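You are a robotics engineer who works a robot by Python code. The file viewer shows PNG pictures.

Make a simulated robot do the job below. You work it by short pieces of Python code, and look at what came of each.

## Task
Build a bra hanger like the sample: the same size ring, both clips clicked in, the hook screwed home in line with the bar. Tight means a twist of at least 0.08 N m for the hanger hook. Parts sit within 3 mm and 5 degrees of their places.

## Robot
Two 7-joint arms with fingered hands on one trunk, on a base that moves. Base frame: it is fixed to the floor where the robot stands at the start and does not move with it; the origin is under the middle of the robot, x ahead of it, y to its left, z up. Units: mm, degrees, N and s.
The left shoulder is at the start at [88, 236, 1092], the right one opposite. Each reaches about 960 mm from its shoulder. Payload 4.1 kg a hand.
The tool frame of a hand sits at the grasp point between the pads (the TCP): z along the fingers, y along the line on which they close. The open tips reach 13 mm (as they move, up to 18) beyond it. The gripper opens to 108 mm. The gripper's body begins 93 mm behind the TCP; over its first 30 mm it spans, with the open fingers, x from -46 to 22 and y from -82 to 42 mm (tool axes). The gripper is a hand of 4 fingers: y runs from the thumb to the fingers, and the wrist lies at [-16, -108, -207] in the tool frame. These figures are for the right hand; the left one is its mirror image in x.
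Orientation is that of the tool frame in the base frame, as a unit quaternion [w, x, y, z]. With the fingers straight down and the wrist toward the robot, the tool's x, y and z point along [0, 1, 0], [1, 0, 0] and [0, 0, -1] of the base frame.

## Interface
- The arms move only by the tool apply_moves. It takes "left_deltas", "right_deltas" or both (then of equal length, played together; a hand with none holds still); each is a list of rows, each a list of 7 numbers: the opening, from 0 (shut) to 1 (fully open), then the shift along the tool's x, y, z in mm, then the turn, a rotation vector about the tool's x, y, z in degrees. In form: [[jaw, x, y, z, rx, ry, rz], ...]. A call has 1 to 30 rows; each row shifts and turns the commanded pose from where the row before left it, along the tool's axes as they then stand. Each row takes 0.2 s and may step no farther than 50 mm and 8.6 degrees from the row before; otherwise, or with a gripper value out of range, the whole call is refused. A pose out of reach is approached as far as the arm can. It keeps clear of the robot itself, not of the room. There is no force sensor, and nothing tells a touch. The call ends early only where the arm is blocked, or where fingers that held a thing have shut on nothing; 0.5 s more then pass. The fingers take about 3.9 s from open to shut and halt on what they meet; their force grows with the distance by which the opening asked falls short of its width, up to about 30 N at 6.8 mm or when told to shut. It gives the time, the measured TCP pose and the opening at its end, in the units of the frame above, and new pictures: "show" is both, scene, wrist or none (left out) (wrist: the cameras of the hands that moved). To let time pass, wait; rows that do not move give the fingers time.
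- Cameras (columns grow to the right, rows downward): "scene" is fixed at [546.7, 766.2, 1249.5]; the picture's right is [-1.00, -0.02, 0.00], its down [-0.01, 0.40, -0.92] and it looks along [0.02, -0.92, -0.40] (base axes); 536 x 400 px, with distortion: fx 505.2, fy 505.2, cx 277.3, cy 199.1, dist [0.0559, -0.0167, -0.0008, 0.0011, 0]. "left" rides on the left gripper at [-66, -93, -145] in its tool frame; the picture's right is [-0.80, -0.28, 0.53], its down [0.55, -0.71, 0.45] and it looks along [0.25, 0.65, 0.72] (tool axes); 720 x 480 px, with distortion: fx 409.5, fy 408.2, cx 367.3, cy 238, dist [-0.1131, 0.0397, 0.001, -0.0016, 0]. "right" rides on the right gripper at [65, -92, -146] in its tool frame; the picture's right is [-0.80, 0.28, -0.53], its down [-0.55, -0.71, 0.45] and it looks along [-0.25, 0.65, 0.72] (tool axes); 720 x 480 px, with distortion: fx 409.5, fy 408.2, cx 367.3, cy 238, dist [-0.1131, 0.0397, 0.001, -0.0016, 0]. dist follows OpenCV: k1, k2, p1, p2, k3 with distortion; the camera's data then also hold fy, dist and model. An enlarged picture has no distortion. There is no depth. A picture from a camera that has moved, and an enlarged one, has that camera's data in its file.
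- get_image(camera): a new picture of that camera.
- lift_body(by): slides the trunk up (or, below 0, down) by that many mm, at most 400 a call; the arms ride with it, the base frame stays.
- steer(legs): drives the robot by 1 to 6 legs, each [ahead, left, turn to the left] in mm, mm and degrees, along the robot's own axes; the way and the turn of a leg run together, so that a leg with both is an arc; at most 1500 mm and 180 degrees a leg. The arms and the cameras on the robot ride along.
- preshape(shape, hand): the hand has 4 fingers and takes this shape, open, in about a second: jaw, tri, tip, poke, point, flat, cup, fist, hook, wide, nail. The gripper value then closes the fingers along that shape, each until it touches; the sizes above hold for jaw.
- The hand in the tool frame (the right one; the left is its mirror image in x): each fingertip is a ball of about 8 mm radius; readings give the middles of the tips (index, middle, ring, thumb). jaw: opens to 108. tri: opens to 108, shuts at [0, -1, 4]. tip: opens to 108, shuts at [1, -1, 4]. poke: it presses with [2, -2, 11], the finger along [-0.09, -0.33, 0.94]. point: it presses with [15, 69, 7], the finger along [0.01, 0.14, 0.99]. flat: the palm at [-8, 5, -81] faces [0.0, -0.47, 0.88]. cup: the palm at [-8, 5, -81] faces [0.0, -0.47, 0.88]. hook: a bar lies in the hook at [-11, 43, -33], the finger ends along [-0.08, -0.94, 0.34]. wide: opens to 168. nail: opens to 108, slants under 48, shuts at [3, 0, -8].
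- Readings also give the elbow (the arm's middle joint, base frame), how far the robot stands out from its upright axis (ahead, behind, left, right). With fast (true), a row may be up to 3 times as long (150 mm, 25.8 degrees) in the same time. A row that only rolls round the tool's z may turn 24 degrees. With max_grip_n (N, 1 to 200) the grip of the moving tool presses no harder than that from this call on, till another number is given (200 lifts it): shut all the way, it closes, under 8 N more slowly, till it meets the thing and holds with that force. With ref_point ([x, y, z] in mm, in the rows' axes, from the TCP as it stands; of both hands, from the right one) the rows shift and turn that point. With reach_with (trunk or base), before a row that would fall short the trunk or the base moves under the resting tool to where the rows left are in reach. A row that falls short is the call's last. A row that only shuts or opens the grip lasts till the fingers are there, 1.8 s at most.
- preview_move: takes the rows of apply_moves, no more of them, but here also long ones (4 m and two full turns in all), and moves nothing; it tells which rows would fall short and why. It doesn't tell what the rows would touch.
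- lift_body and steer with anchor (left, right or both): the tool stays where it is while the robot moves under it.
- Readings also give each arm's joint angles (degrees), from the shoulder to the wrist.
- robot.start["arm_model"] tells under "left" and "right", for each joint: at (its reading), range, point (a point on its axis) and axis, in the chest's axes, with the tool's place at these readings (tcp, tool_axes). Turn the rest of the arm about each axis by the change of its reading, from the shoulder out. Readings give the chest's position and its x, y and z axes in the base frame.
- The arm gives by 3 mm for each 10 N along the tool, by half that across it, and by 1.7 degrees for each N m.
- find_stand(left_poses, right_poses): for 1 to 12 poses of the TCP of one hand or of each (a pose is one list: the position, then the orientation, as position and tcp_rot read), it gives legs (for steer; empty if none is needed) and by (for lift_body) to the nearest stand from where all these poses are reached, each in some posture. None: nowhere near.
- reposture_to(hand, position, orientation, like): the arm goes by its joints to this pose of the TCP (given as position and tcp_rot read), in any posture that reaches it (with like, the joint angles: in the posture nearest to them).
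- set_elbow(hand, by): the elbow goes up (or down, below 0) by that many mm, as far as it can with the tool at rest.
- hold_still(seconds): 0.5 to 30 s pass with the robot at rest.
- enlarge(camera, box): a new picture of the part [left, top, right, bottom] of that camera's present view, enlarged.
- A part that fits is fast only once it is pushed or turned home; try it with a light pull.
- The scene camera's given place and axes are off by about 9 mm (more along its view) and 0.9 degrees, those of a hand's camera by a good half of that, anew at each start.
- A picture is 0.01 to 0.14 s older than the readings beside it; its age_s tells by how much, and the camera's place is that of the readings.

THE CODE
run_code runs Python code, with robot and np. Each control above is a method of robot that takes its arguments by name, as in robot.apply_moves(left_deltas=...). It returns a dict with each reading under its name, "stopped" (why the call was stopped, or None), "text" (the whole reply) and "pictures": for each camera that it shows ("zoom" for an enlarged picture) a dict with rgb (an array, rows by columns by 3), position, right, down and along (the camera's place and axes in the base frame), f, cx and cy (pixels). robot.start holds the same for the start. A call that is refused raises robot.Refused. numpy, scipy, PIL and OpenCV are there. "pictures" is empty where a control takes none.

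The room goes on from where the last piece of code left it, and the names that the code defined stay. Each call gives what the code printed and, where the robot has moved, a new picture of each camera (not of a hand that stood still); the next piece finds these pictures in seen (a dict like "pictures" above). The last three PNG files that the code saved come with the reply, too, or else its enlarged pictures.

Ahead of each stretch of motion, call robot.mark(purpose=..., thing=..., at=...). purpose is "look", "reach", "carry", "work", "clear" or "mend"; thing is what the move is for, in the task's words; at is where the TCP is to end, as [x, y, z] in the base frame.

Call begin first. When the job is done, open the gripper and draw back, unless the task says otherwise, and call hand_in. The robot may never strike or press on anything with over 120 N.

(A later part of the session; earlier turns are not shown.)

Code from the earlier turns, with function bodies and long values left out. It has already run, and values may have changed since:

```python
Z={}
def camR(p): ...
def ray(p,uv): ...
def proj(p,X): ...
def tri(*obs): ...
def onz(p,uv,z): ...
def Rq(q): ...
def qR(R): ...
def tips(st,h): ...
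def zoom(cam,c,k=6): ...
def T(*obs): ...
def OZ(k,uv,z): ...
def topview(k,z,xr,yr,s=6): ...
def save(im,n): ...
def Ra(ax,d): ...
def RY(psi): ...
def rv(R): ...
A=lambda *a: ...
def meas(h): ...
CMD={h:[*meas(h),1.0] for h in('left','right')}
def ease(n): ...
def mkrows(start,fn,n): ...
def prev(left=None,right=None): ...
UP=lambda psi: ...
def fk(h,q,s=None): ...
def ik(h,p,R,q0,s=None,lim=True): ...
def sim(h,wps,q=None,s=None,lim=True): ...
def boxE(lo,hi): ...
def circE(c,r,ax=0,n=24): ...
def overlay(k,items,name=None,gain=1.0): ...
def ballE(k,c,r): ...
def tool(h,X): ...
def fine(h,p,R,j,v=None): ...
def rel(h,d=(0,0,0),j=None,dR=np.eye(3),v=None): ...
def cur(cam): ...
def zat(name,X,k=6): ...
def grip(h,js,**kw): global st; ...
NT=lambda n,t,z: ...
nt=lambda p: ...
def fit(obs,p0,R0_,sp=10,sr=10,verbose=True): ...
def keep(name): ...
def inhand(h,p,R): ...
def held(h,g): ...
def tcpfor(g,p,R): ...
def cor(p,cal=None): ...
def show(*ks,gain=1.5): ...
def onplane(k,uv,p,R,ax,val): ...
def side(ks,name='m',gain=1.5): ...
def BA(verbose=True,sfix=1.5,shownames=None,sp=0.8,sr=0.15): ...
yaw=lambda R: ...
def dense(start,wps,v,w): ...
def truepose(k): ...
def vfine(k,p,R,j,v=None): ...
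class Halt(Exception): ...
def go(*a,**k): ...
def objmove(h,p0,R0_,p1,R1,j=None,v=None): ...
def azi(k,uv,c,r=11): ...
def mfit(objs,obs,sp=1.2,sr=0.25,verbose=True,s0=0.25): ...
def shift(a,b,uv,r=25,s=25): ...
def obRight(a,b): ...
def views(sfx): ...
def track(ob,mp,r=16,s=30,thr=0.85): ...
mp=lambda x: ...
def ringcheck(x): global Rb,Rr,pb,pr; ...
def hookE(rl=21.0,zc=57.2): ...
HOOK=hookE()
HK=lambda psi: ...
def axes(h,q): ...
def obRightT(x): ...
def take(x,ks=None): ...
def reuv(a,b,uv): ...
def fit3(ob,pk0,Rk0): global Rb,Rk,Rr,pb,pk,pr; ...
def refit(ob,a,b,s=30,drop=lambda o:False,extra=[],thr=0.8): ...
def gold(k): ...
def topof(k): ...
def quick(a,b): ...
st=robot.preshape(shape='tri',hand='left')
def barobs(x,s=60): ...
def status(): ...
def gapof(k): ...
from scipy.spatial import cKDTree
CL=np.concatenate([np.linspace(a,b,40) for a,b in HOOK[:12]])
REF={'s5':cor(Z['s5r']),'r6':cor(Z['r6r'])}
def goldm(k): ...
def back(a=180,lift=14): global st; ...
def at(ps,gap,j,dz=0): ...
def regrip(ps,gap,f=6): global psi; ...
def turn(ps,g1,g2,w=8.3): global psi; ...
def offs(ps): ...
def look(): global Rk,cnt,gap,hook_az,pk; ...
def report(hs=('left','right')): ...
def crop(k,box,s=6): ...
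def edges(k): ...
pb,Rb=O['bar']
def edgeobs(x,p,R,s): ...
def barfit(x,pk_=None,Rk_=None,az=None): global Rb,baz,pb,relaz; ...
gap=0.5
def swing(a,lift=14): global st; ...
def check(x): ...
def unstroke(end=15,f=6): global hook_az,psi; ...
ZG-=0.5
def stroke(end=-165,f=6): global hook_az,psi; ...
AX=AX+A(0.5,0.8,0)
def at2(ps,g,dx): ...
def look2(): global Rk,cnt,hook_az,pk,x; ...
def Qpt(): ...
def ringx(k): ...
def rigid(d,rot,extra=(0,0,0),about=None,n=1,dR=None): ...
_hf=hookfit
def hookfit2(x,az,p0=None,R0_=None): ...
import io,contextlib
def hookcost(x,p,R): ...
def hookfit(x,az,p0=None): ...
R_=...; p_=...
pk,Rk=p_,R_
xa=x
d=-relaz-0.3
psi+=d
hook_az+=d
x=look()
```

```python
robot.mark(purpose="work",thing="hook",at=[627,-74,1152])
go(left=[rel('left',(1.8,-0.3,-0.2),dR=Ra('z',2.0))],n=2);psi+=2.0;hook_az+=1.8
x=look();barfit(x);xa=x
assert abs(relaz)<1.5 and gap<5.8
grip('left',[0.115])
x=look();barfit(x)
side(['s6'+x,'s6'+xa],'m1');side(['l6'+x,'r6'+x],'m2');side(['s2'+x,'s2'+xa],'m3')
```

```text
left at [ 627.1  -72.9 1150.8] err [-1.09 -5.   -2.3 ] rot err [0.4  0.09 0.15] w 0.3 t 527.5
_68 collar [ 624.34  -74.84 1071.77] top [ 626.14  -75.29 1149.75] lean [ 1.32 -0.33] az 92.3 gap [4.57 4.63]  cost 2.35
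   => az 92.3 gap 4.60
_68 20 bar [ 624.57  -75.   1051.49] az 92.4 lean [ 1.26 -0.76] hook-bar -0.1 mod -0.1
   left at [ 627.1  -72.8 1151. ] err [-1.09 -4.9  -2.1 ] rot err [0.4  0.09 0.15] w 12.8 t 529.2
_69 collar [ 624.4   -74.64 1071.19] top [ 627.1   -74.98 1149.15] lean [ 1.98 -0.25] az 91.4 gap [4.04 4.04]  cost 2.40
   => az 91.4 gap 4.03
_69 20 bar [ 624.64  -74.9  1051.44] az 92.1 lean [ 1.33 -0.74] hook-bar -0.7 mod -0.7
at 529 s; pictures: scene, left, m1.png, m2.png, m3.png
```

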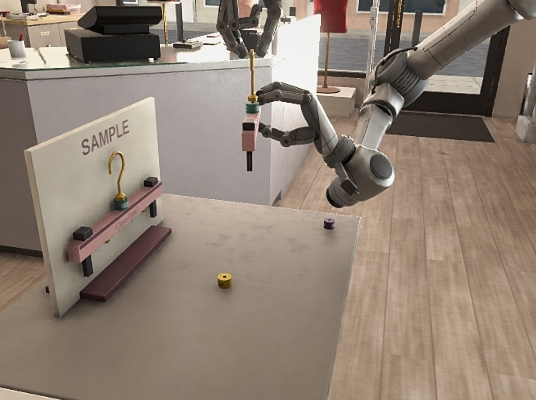

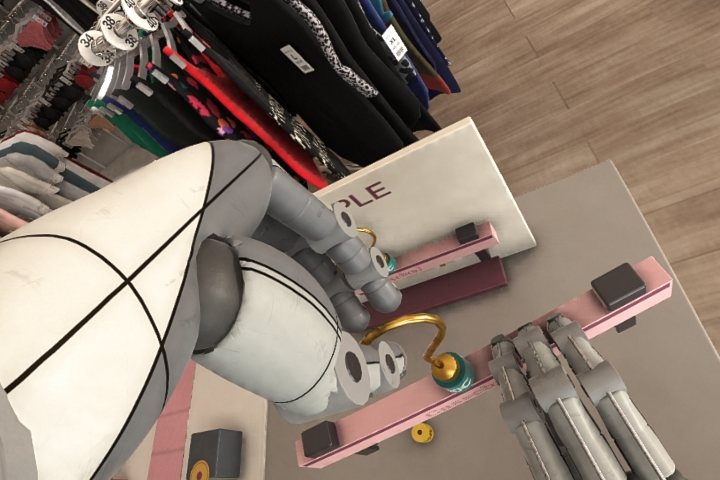

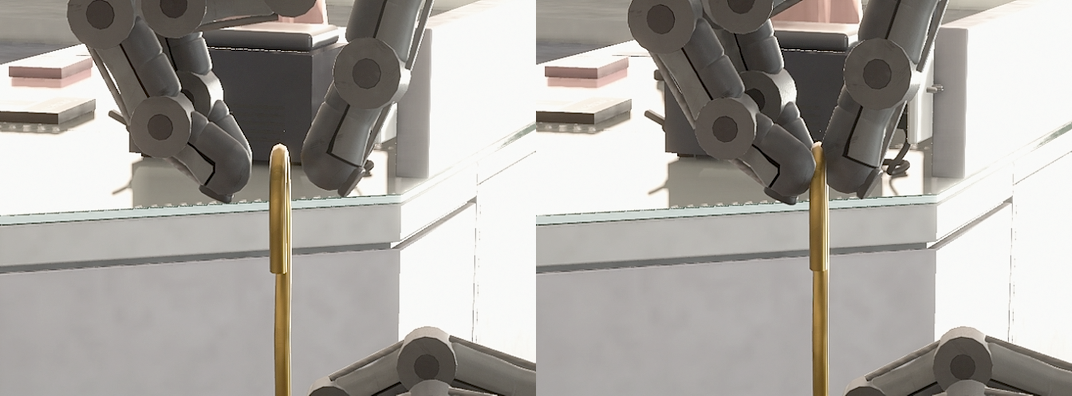

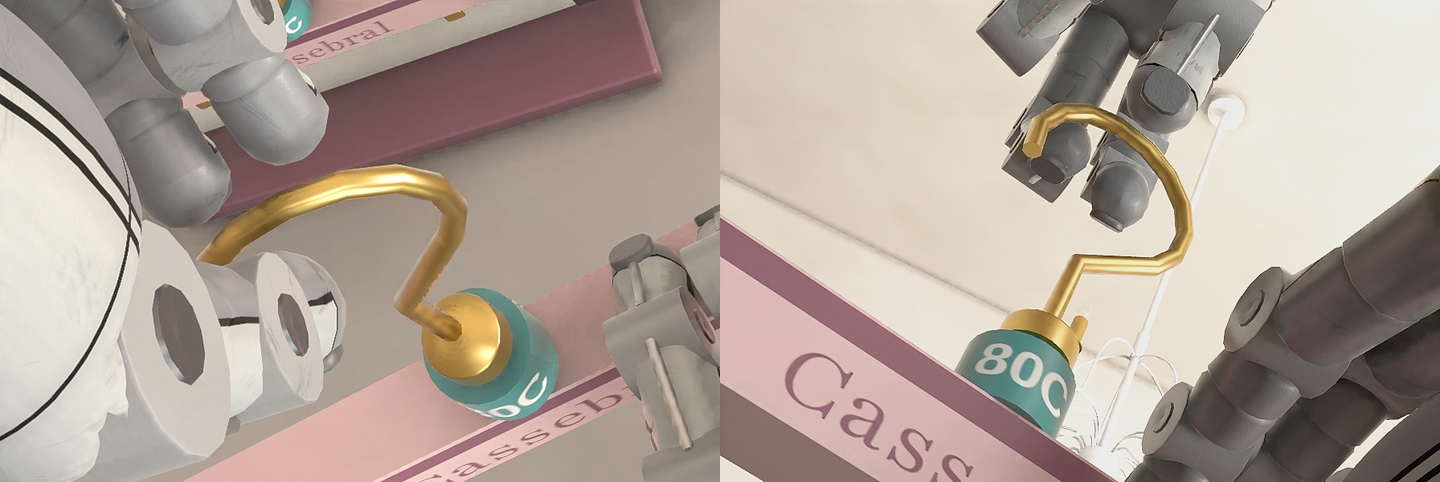

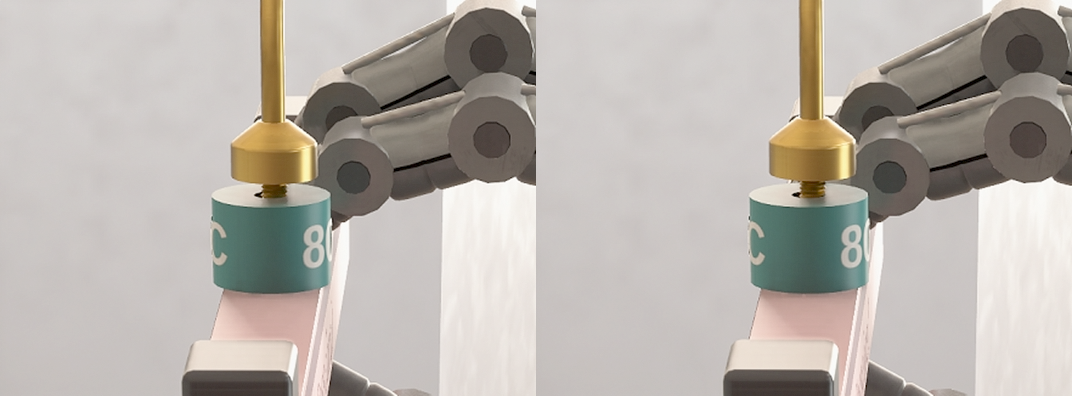

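```python
xa=x
go(left=[rel('left',(0.4,0.2,1.5),dR=Ra('z',-2.0))],n=1);psi-=2;grip('left',[0.0],max_grip_n=6)
x=look();barfit(x);xb=x
if gap<4.3:
    go(left=[rel('left',(0,0,1.3))],n=2)
    x=look();barfit(x)
side(['s6'+x,'s6'+xb],'m1');side(['l6'+x,'r6'+x],'m2');side(['s2'+x,'s2'+xb,'s2'+xa],'m3')
```

```text
left at [ 628.2  -73.2 1153.9] err [-0.39 -5.5  -0.7 ] rot err [-0.08  0.08 -0.04] w 12.8 t 529.9
   left at [ 628.   -73.6 1153.8] err [-0.59 -5.9  -0.8 ] rot err [-0.16  0.16 -0.04] w 3.4 t 531.2
_70 collar [ 624.66  -74.77 1071.06] top [ 627.93  -75.29 1148.99] lean [ 2.4  -0.39] az 90.1 gap [4.32 4.31]  cost 2.56
   => az 90.1 gap 4.33
_70 20 bar [ 624.77  -74.7  1051.27] az 92.1 lean [ 1.5 -0.7] hook-bar -2.0 mod -2.0
at 531 s; pictures: scene, left, m1.png, m2.png, m3.png
```

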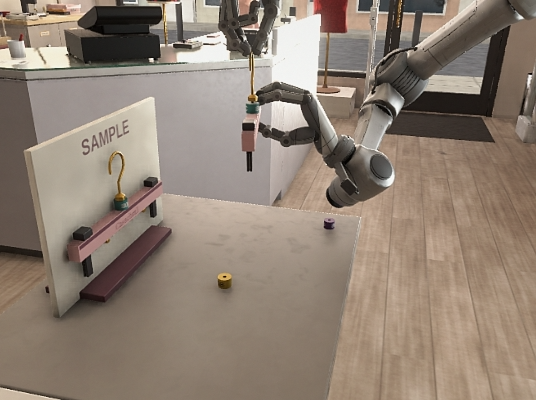

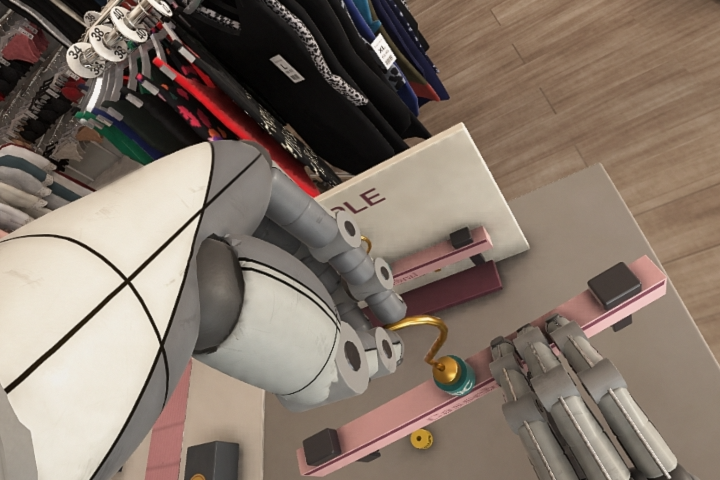

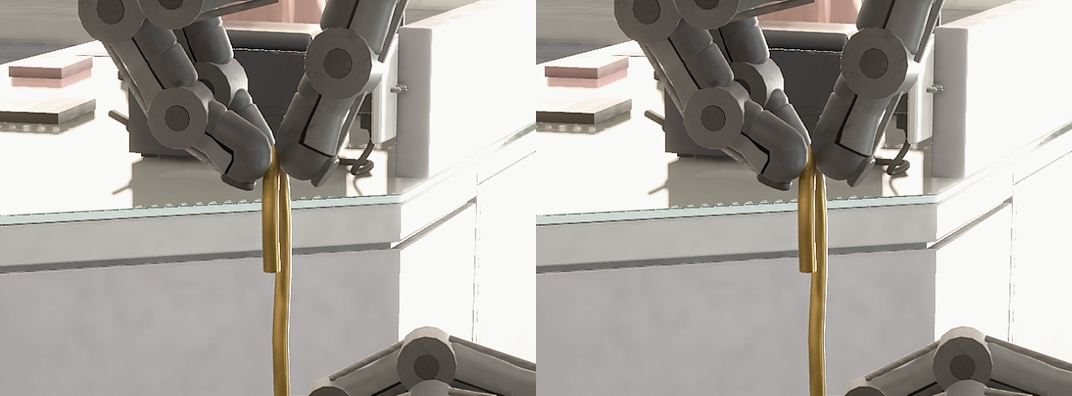

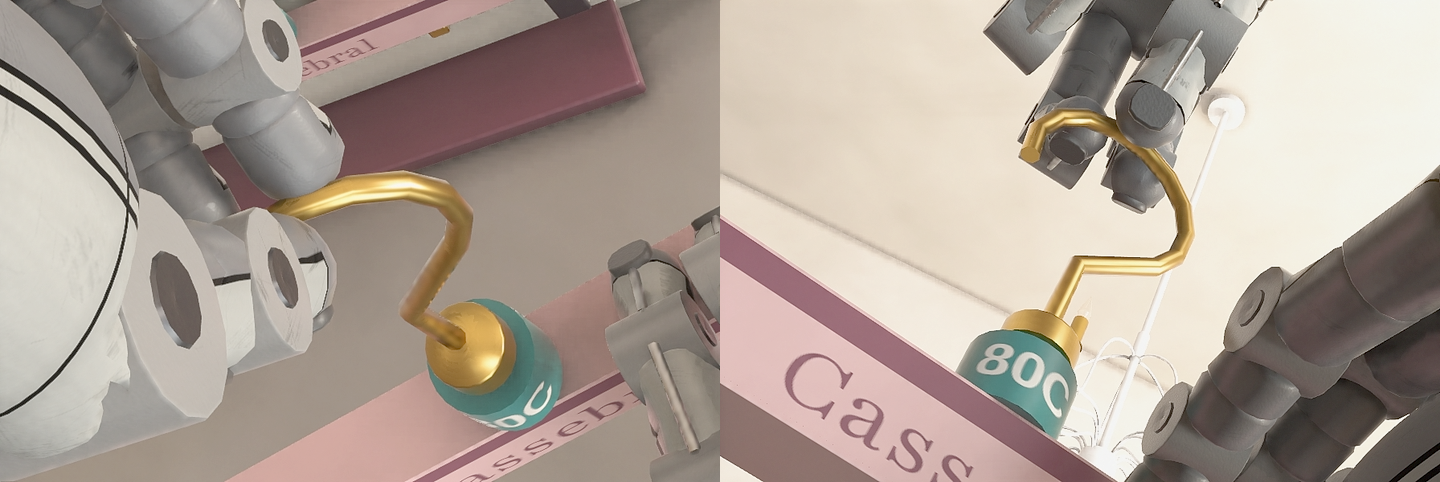

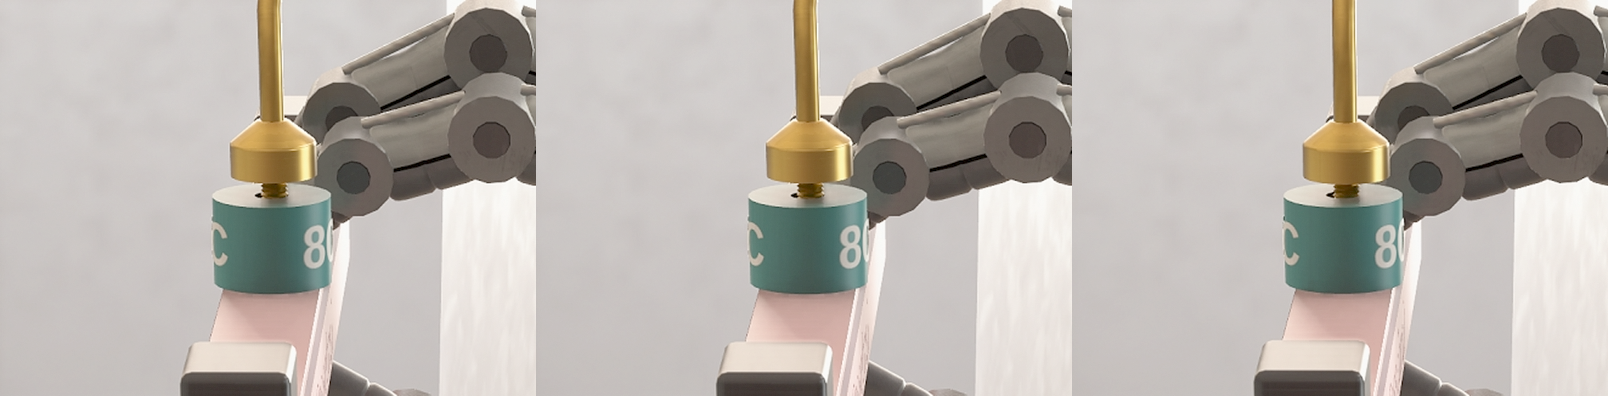

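```python
def gap2(k):
    a,c1=shift('s2_69',k,(273,165),24,45);b,c2=shift('s2_69',k,(272,291),14,25)
    im=Z[k]['rgb'].astype(float);cx=int(round(ringx(k)));te=((im[...,1]-im[...,0])/(im.sum(2)+1))[:,cx-12:cx+13].mean(1);top=np.median(te[235:270]);j=250+np.nonzero(te[250:]<(top-0.03)/2)[0][0];yb=j-1+(te[j-1]-(top-0.03)/2)/(te[j-1]-te[j])
    # collar's shoulder edge and lower edge
    cx=int(round(a[0]));p=im[:,cx-8:cx+9,0].mean(1);y0=int(round(a[1]));g=-np.gradient(p);seg=g[y0+10:y0+24];i=seg.argmax()+y0+10;w=np.clip(g[i-2:i+3],0,None);yl=(w*np.arange(i-2,i+3)).sum()/w.sum()
    return (yb-a[1])/5.29-20.2,(yb-yl)/5.29-17.0
for k in['r','t','v']+['_%d'%i for i in(35,38,39,40,41,43,44,46,48,49,60,61,62,63,64,65,67,68,69,70)]:
    print(k,np.round(gap2('s2'+k),2))
```

```text
r [3.7  3.25]
t [3.69 3.25]
v [3.49 3.  ]
_35 [3.42 3.  ]
_38 [4.2  3.79]
_39 [4.07 3.64]
_40 [3.66 3.21]
_41 [4.09 4.04]
_43 [3.74 3.26]
_44 [3.32 2.95]
_46 [3.71 3.29]
_48 [3.89 3.49]
_49 [3.71 3.23]
_60 [3.8  3.32]
_61 [3.8  3.41]
_62 [3.76 3.29]
_63 [3.83 3.38]
_64 [3.81 3.34]
_65 [3.75 3.39]
_67 [4.69 4.36]
_68 [4.26 3.98]
_69 [3.8  3.33]
_70 [4.06 3.68]
at 531 s; pictures: none, as the robot has not moved
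```

```python
xa=x
go(left=[rel('left',(-1.6,0,-1.2),dR=Ra('z',3.0))],n=3);psi+=3;hook_az+=3
x=look();barfit(x);print(gap2('s2'+x),psi,CMD['left'][0]-at(psi,0,0)[0])
side(['s6'+x,'s6'+xa],'m1');side(['l6'+x,'r6'+x],'m2');side(['s2'+x,'s2_69'],'m3')
```

```text
left at [ 626.1  -73.5 1151.9] err [-0.89 -5.8  -1.5 ] rot err [-0.01  0.16 -0.2 ] w 2.6 t 532.3
_71 collar [ 624.34  -74.71 1070.43] top [ 626.56  -74.4  1148.4 ] lean [1.63 0.23] az 91.3 gap [4.14 4.1 ]  cost 2.49
   => az 91.3 gap 4.02
_71 20 bar [ 624.57  -75.04 1050.55] az 92.5 lean [ 1.4  -0.16] hook-bar -1.1 mod -1.1
(np.float64(3.87076878478193), np.float64(3.4306420695662965)) 4.823859046798702 [0.21 2.19 6.  ]
at 532 s; pictures: scene, m1.png, m2.png, m3.png
```

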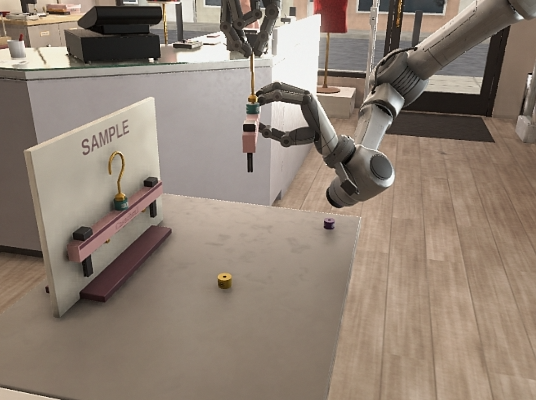

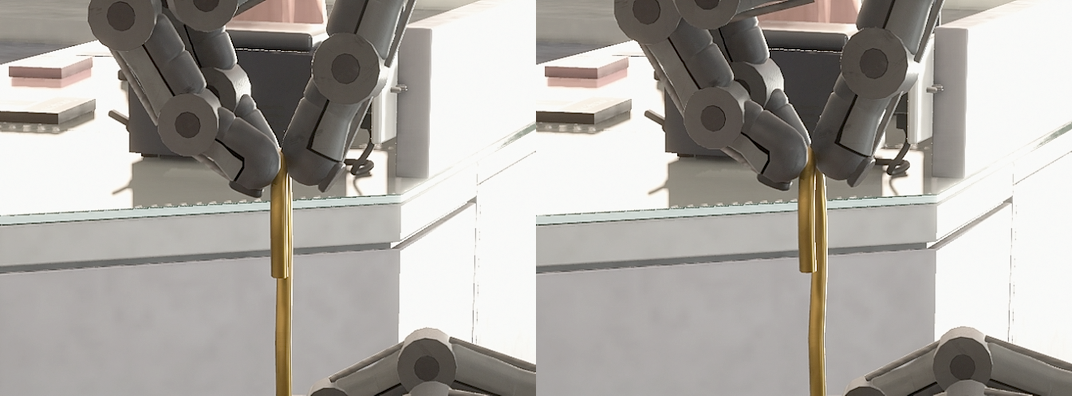

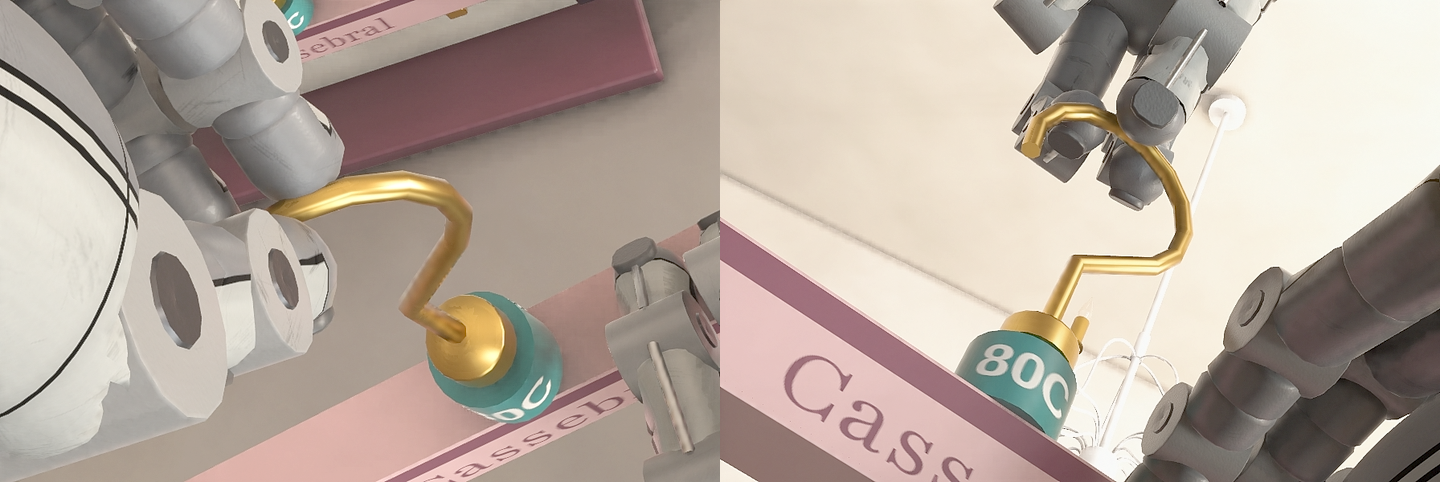

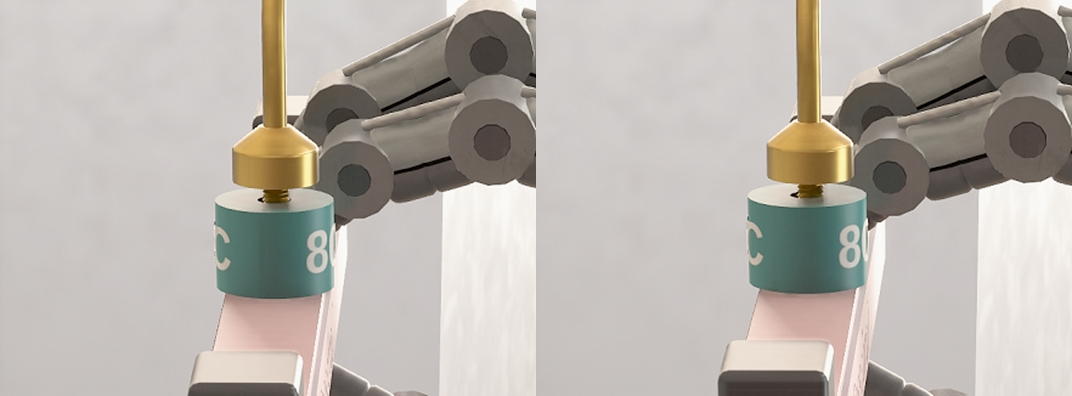

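```python
xa=x;P71=[CMD['left'][0].copy(),CMD['left'][1].copy(),0.0];psi71=psi
go(left=[rel('left',(0.4,-0.5,-0.8),dR=Ra('z',-36))],w=7);psi-=36;hook_az-=33
x=look();barfit(x);print(gap2('s2'+x));xb=x
assert gap<4.6
go(left=[[P71[0]+A(0.5,0,-0.5),RY(psi71+3),0.0]],w=6);psi=psi71+3;hook_az+=35
x=look();barfit(x);print(gap2('s2'+x),'hand',psi+90)
side(['s6'+x,'s6'+xb],'m1');side(['l6'+x,'r6'+x],'m2');side(['s2'+x,'s2'+xb],'m3')
```

```text
left at [ 626.8  -73.3 1152.5] err [-0.59 -5.1  -0.1 ] rot err [ 0.21 -0.14 -0.16] w 3.1 t 534.2
_72 collar [ 623.43  -73.8  1070.36] top [ 624.83  -74.   1148.35] lean [ 1.04 -0.15] az 61.9 gap [4.04 3.99]  cost 2.68
   => az 61.9 gap 3.98
_72 20 bar [ 623.73  -74.06 1050.64] az 92.7 lean [ 0.47 -0.17] hook-bar -30.8 mod -30.8
(np.float64(3.736725898882394), np.float64(3.293546312065729))
   left at [ 628.3  -74.2 1153. ] err [ 0.81 -6.5   0.1 ] rot err [0.08 0.09 0.04] w 1.8 t 536.3
_73 collar [ 624.    -74.46 1070.6 ] top [ 627.22  -74.83 1148.54] lean [ 2.37 -0.28] az 92.9 gap [4.59 4.66]  cost 2.33
   => az 92.9 gap 4.62
_73 20 bar [ 623.84  -74.5  1049.89] az 92.9 lean [0.82 0.19] hook-bar -0.0 mod -0.0
(np.float64(4.326712904442342), np.float64(4.013408757303633)) hand 97.8238590467987
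at 536 s; pictures: scene, left, m1.png, m2.png, m3.png
```

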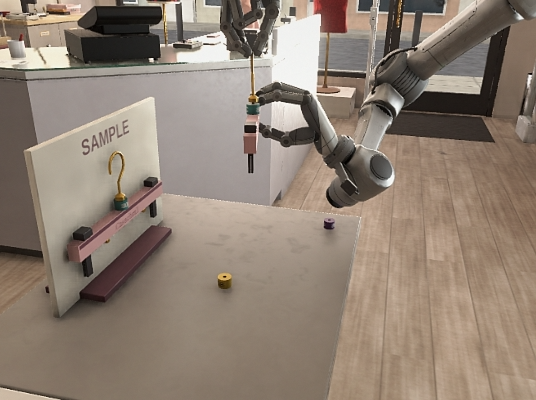

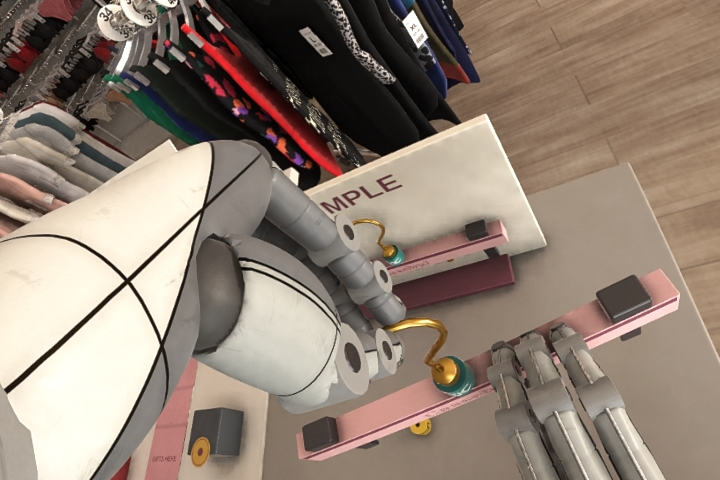

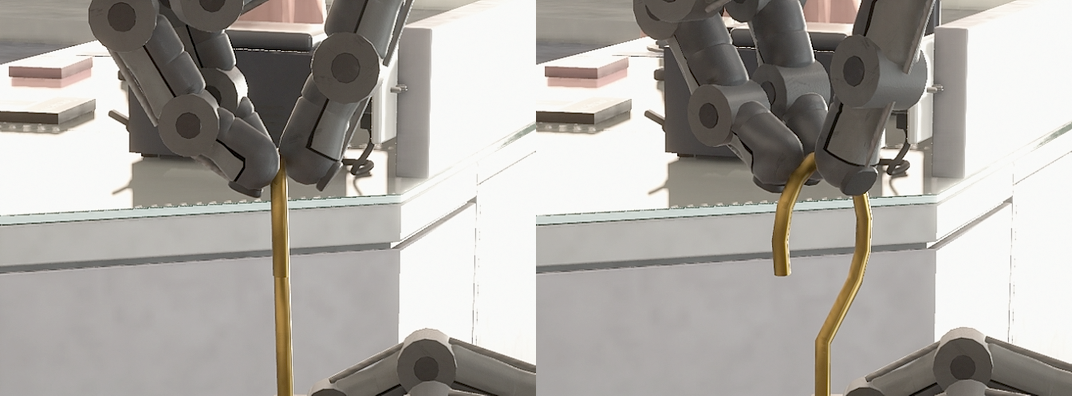

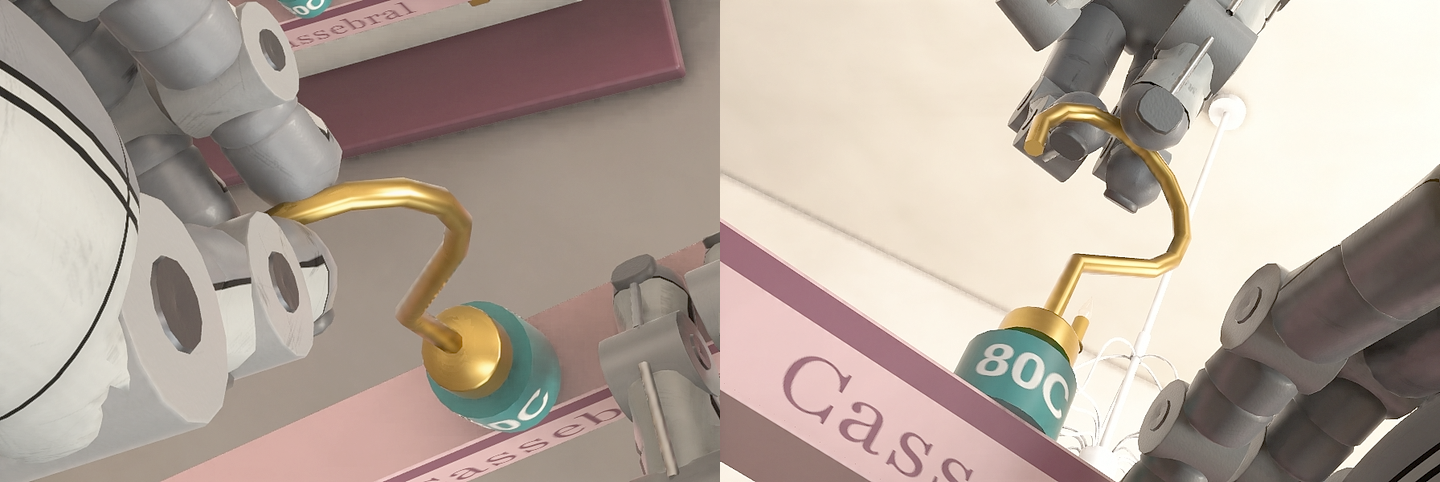

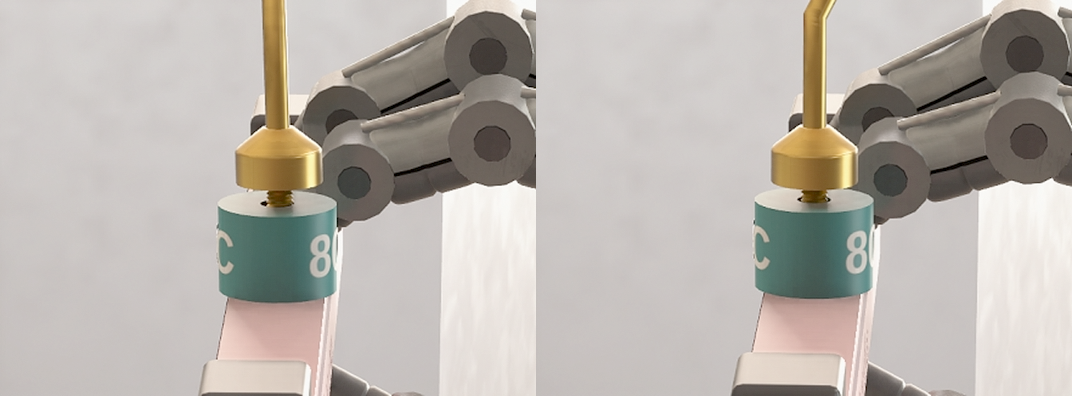

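```python
robot.mark(purpose="mend",thing="hook",at=[626,-74,1153])
grip('left',[0.1]);go(left=[[CMD['left'][0]+A(-1.3,0,-2.0),RY(3.0),0.1]],n=1);psi=3.0
x=look();barfit(x);xa=x
grip('left',[0.0],max_grip_n=6)
x=look();barfit(x);xb=x
go(left=[rel('left',(0,0,min(2.8,7.0-gap)))],n=3)
x=look();barfit(x);print(CMD['left'][0]-at(psi,0,0)[0])
side(['s6'+x,'s6'+xb],'m1');side(['l6'+x,'r6'+x],'m2');side(['s2'+x,'s2'+xb],'m3')
```

```text
left at [ 628.   -74.3 1151. ] err [ 0.51 -6.6  -1.9 ] rot err [-0.01  0.16  0.04] w 11.4 t 537.8
   left at [ 627.3  -74.6 1151.3] err [ 1.11 -6.9   0.4 ] rot err [ 0.33 -0.32  0.08] w 12.1 t 538.5
_74 collar [ 624.21  -74.48 1070.45] top [ 625.26  -74.09 1148.45] lean [0.77 0.29] az 97.5 gap [4.09 4.07]  cost 2.33
   => az 97.5 gap 3.97
_74 20 bar [ 624.03  -73.95 1050.9 ] az 92.7 lean [ 0.85 -0.16] hook-bar 4.8 mod 4.8
   left at [ 627.3  -74.8 1151.1] err [ 1.11 -7.1   0.2 ] rot err [ 0.17 -0.32  0.16] w 1.1 t 539.8
_75 collar [ 623.26  -74.33 1071.25] top [ 625.59  -74.45 1149.22] lean [ 1.71 -0.08] az 90.1 gap [4.34 4.47]  cost 2.37
   => az 90.1 gap 4.36
_75 20 bar [ 623.91  -74.49 1051.11] az 92.9 lean [ 0.8  -0.24] hook-bar -2.8 mod -2.8
   left at [ 625.5  -73.  1151.6] err [-0.69 -5.3  -1.94] rot err [ 0.17 -0.32  0.16] w 1.2 t 540.9
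_76 collar [ 623.28  -73.99 1073.13] top [ 624.92  -73.17 1151.11] lean [1.21 0.6 ] az 90.3 gap [6.47 6.59]  cost 2.56
   => az 90.3 gap 6.35
_76 20 bar [ 623.73  -74.2  1051.06] az 92.8 lean [ 0.83 -0.31] hook-bar -2.5 mod -2.5
[-0.61  2.21  6.14]
at 541 s; pictures: scene, left, m1.png, m2.png, m3.png
```

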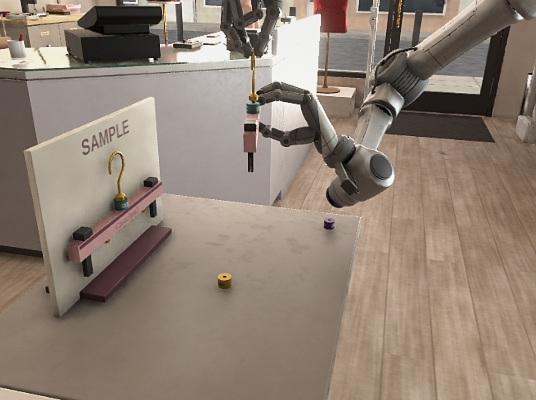

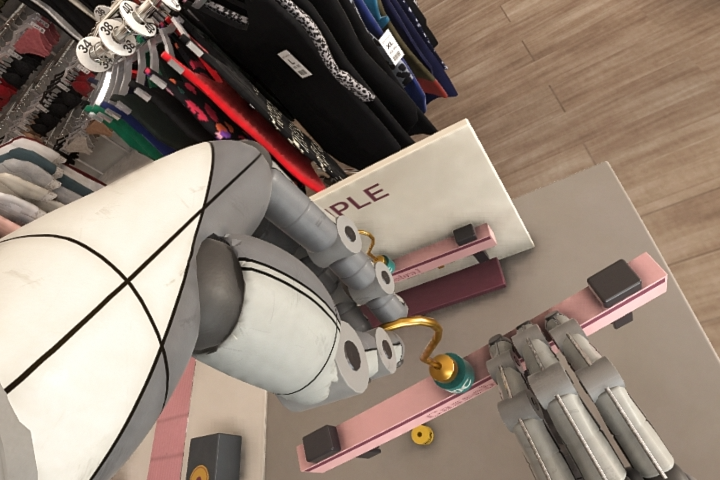

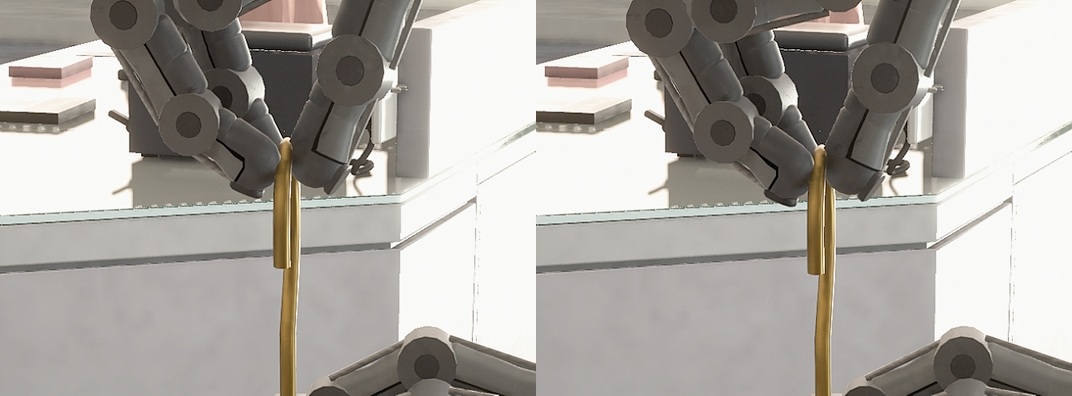

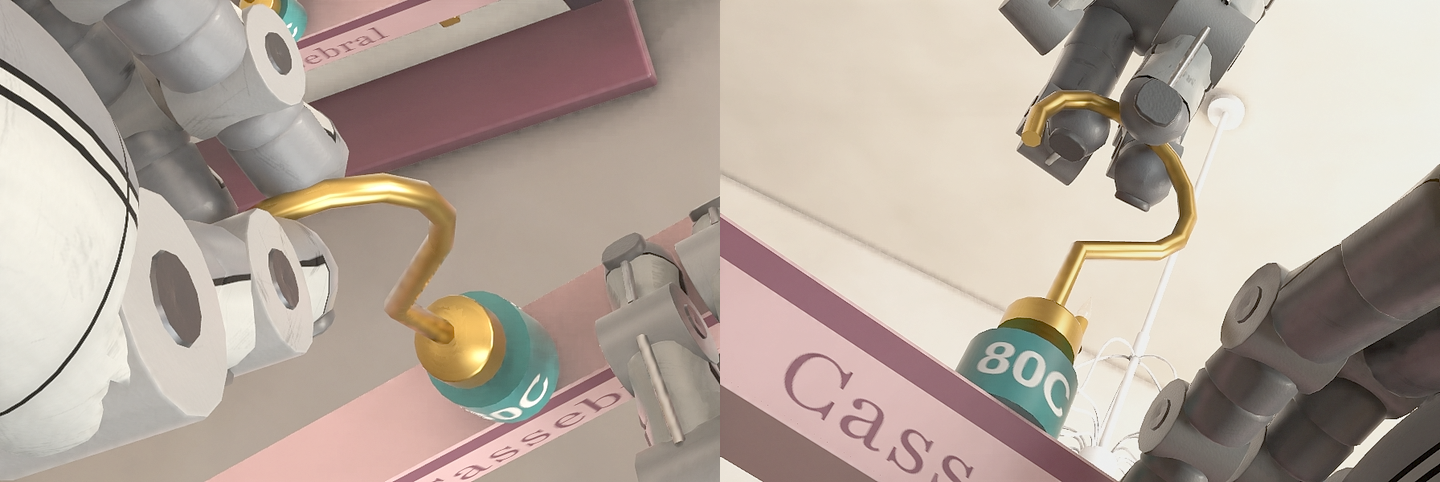

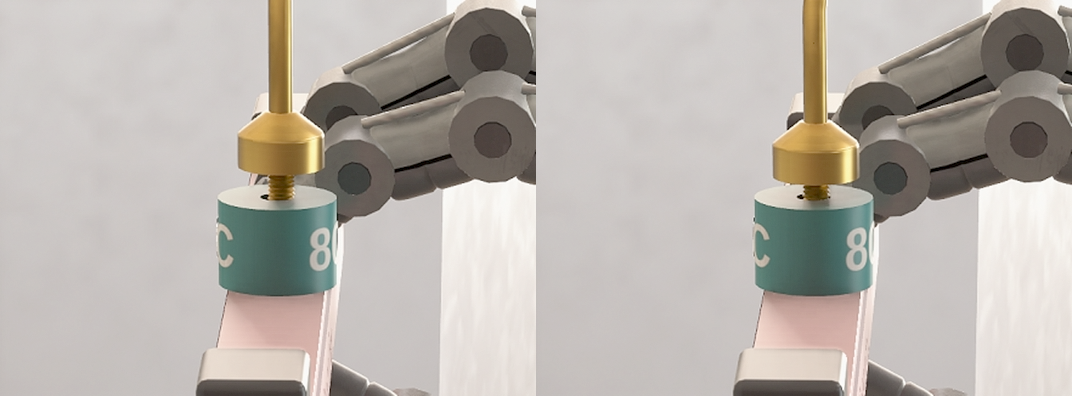

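```python
AX=AX+A(0.4,1.0,0);gz=6.1
def spin(ps):
    global psi,hook_az,gz,x
    w=at(ps,gz,0);w[0][2]=ZG+gz
    go(left=[w],w=8.3);hook_az+=ps-psi;psi=ps
    x=look();barfit(x);assert 4.7<gap<8.5,gap
    gz+=0.7*(6.5-gap)
for ps in(-80,-162,-80,5):spin(ps)
side(['s6'+x,'s6_76'],'m1');side(['l6'+x,'r6'+x],'m2');side(['s2'+x,'s2_76'],'m3')
```

```text
left at [ 627.2  -75.8 1152. ] err [-0.76 -5.9  -1.5 ] rot err [-0.25  0.21  0.21] w 1.1 t 543.6
_77 collar [ 624.11  -73.04 1073.27] top [ 627.08  -74.16 1151.21] lean [ 2.18 -0.82] az 7.1 gap [6.27 6.33]  cost 2.97
   => az 7.2 gap 6.40
_77 20 bar [ 623.84  -73.45 1051.09] az 92.6 lean [ 0.88 -0.31] hook-bar -85.4 mod -85.4
   left at [ 625.3  -77.8 1150.8] err [-0.95 -5.85 -2.77] rot err [-0.19  0.13 -0.02] w 1.1 t 547.0
_78 collar [ 625.13  -73.93 1072.57] top [ 626.52  -76.54 1150.52] lean [ 1.02 -1.92] az -75.3 gap [5.81 5.91]  cost 2.81
   => az -75.3 gap 6.16
_78 20 bar [ 624.03  -74.05 1051.18] az 92.5 lean [ 1.11 -0.36] hook-bar -167.7 mod -167.7
   left at [ 627.1  -75.8 1152.4] err [-0.86 -5.9  -1.41] rot err [-0.09 -0.24 -0.13] w 0.0 t 549.8
_79 collar [ 622.52  -87.27 1072.38] top [ 624.98  -67.65 1147.83] lean [ 1.8  14.41] az -15.9 gap [4.28 4.14]  cost 7.18
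   => az -15.6 gap 1.41
_79 14 bar [ 622.36  -98.52 1049.31] az 103.9 lean [0.59 9.25] hook-bar -119.5 mod -119.5
Traceback (most recent call last):
  File "code196", line 8, in <module>
    for ps in(-80,-162,-80,5):spin(ps)
                              ~~~~^^^^
  File "code196", line 6, in spin
    x=look();barfit(x);assert 4.7<gap<8.5,gap
                              ^^^^^^^^^^^
AssertionError: 1.4113151290921264
at 550 s; pictures: scene, right, left, 1388_zoom.png, 1389_zoom.png, 1390_zoom.png
```

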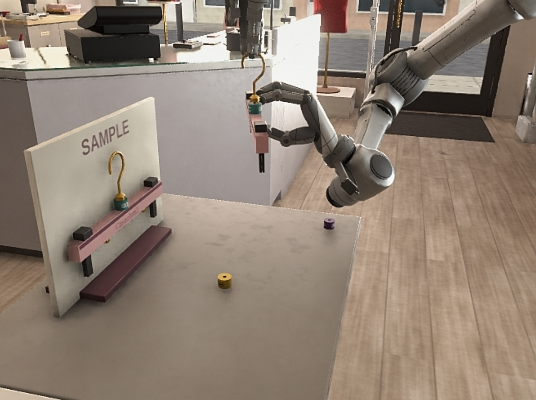

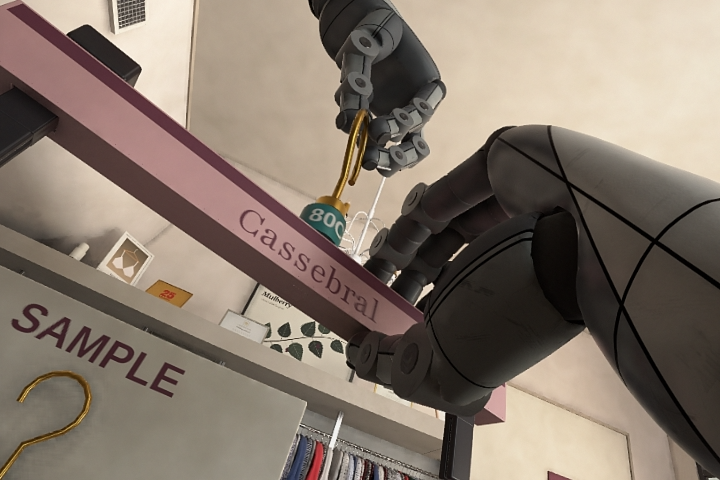

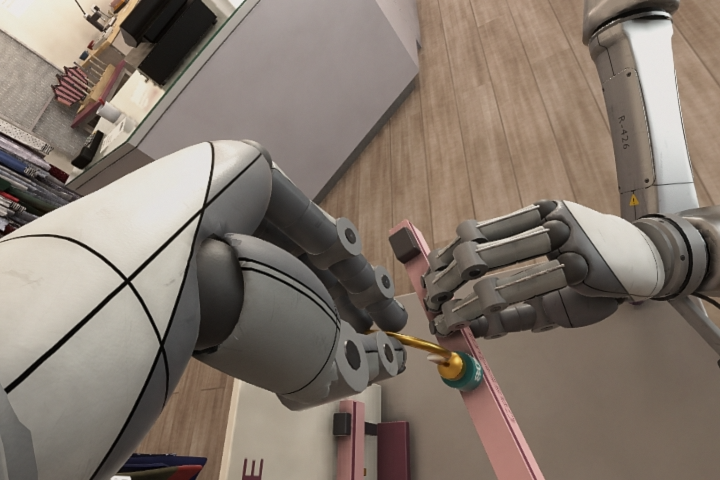

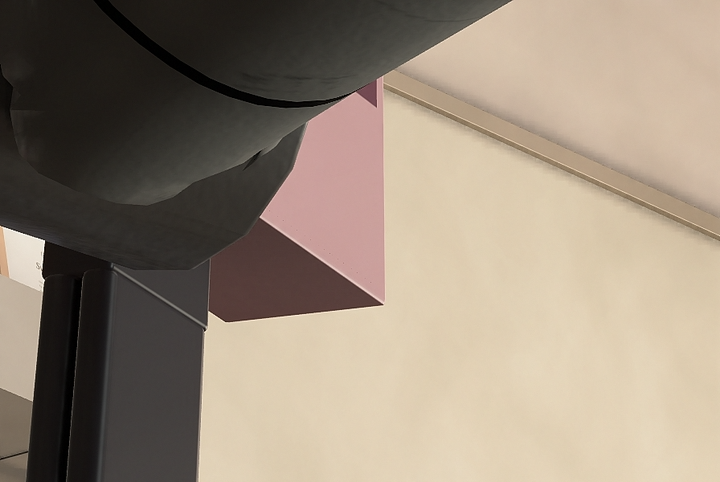

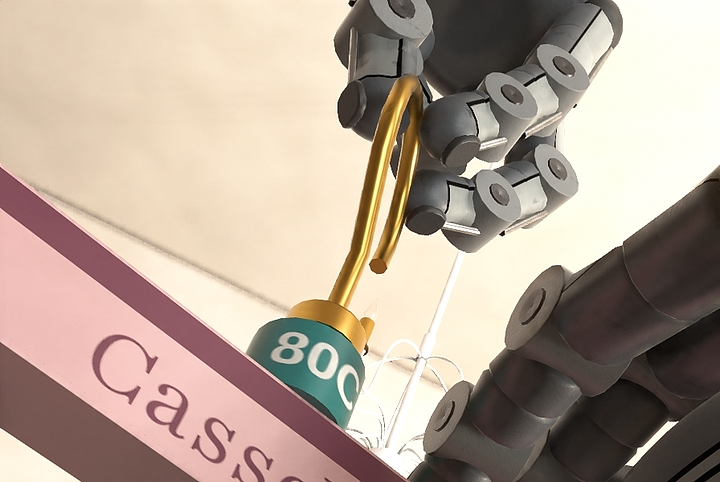

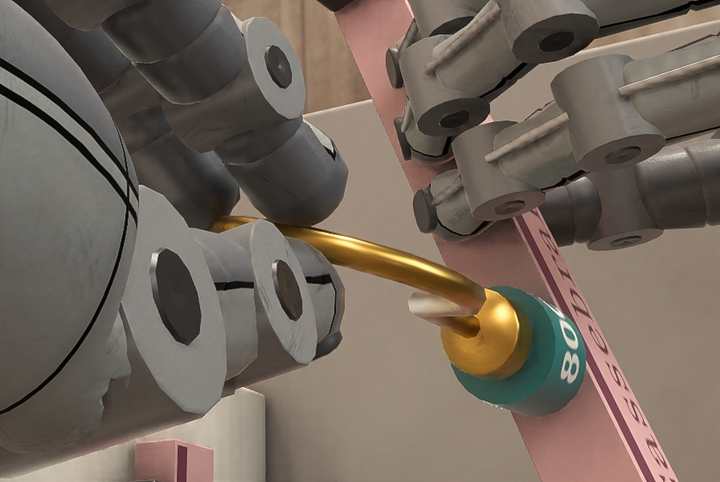

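```python
pk,Rk=hookfit(x,-20,A(622.5,-74.5,1071.5));hook_az=yaw(Rk);barfit(x);print(gap2('s2'+x))
print((tips(st,'right')-pb)@Rb,st['right_fingertips'],st['left_fingertips'])
side(['s6'+x,'s3'+x],'m1');side(['s2'+x,'s2_78'],'m3');overlay('s5'+x,[(HOOK,pk,Rk)],name='m2',gain=1.4)
```

```text
_79 collar [ 621.83  -74.26 1070.98] top [ 625.09  -73.47 1148.9 ] lean [2.4  0.58] az -28.4 gap [4.28 4.14]  cost 2.86
_79 20 bar [ 620.89  -75.37 1051.75] az 98.1 lean [5.88 1.58] hook-bar -126.5 mod -126.5
(np.float64(3.870043116587624), np.float64(3.433580949855731))
[[  2.15 -32.7    0.6 ]
 [  1.69 -50.     2.57]
 [  3.04 -67.05   6.52]
 [-34.5  -39.65  -0.73]] [[8.2, 19.0, 2.5], [-9.2, 19.6, 2.8], [-26.5, 22.2, 1.3], [-0.8, -17.2, 1.1]] [[-8.8, 2.5, 3.4], [9.2, 11.3, 6.0], [26.7, -5.5, -70.0], [0.1, -12.4, 5.1]]
at 550 s; pictures: m1.png, m3.png, m2.png
```

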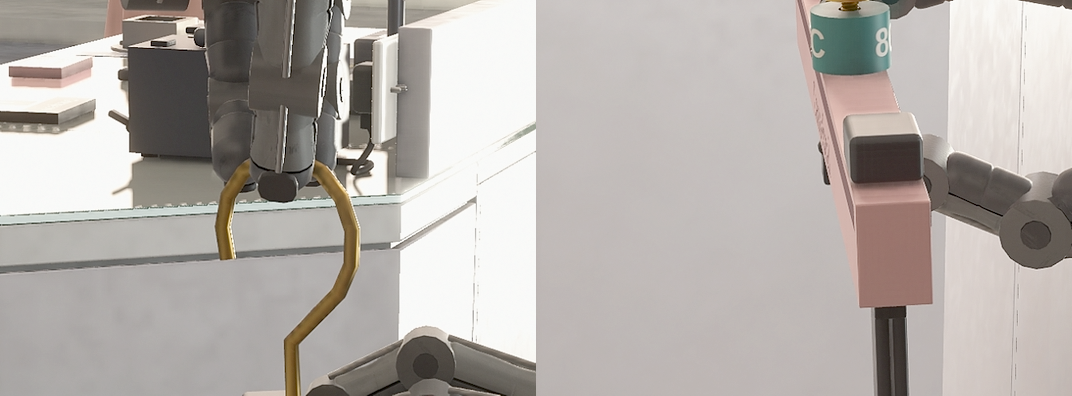

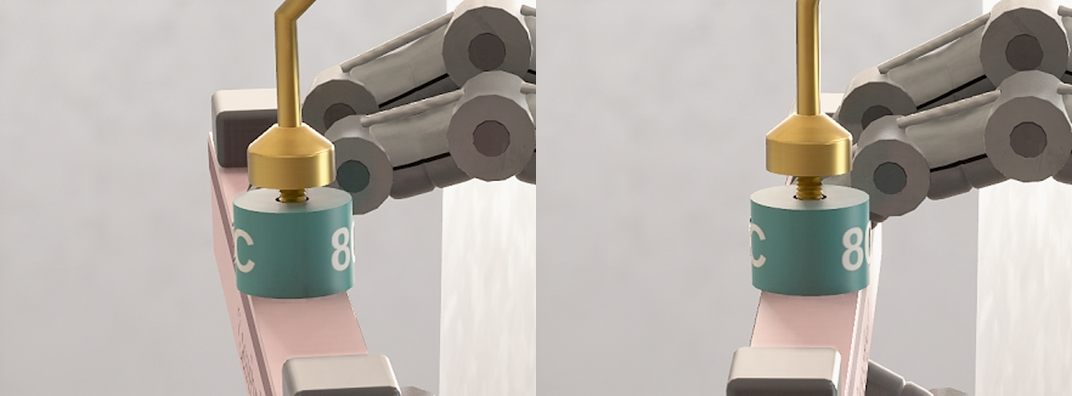

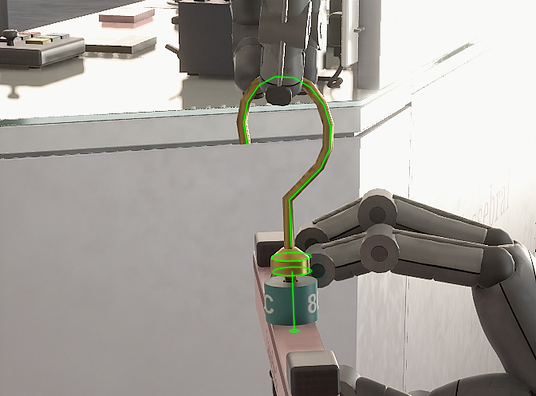

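```python
w=at(-119,4.6,0);w[0]=w[0]+A(-1,0,0)
go(left=[w],w=8.3);psi=-119;grip('left',[0.115]);hook_az-=3
x=look();barfit(x);print((tips(st,'right')-pb)@Rb,gap2('s2'+x))
side(['s6'+x,'s6_77'],'m1');side(['l6'+x,'l6_74'],'m2');side(['s3'+x,'r6'+x],'m3')
```

```text
left at [ 624.4  -75.1 1150.7] err [-1.75 -4.23 -1.53] rot err [-0.14 -0.08 -0.07] w 0.0 t 551.5
   left at [ 626.7  -75.6 1150. ] err [ 0.55 -4.73 -2.23] rot err [0.14 0.08 0.04] w 11.2 t 553.8
_80 collar [ 623.5   -73.97 1071.39] top [ 626.05  -74.02 1149.35] lean [ 1.87 -0.03] az -35.1 gap [4.17 4.12]  cost 2.74
   => az -35.1 gap 4.09
_80 20 bar [ 624.2   -76.08 1050.82] az 94.8 lean [ 1.72 -0.1 ] hook-bar -129.9 mod -129.9
[[  3.67 -30.4    0.92]
 [  3.61 -49.6    3.08]
 [  3.85 -67.47   6.86]
 [-32.87 -39.77   2.97]] (np.float64(3.861632879608319), np.float64(3.4170512629110235))
at 554 s; pictures: scene, right, left, m1.png, m2.png, m3.png
```

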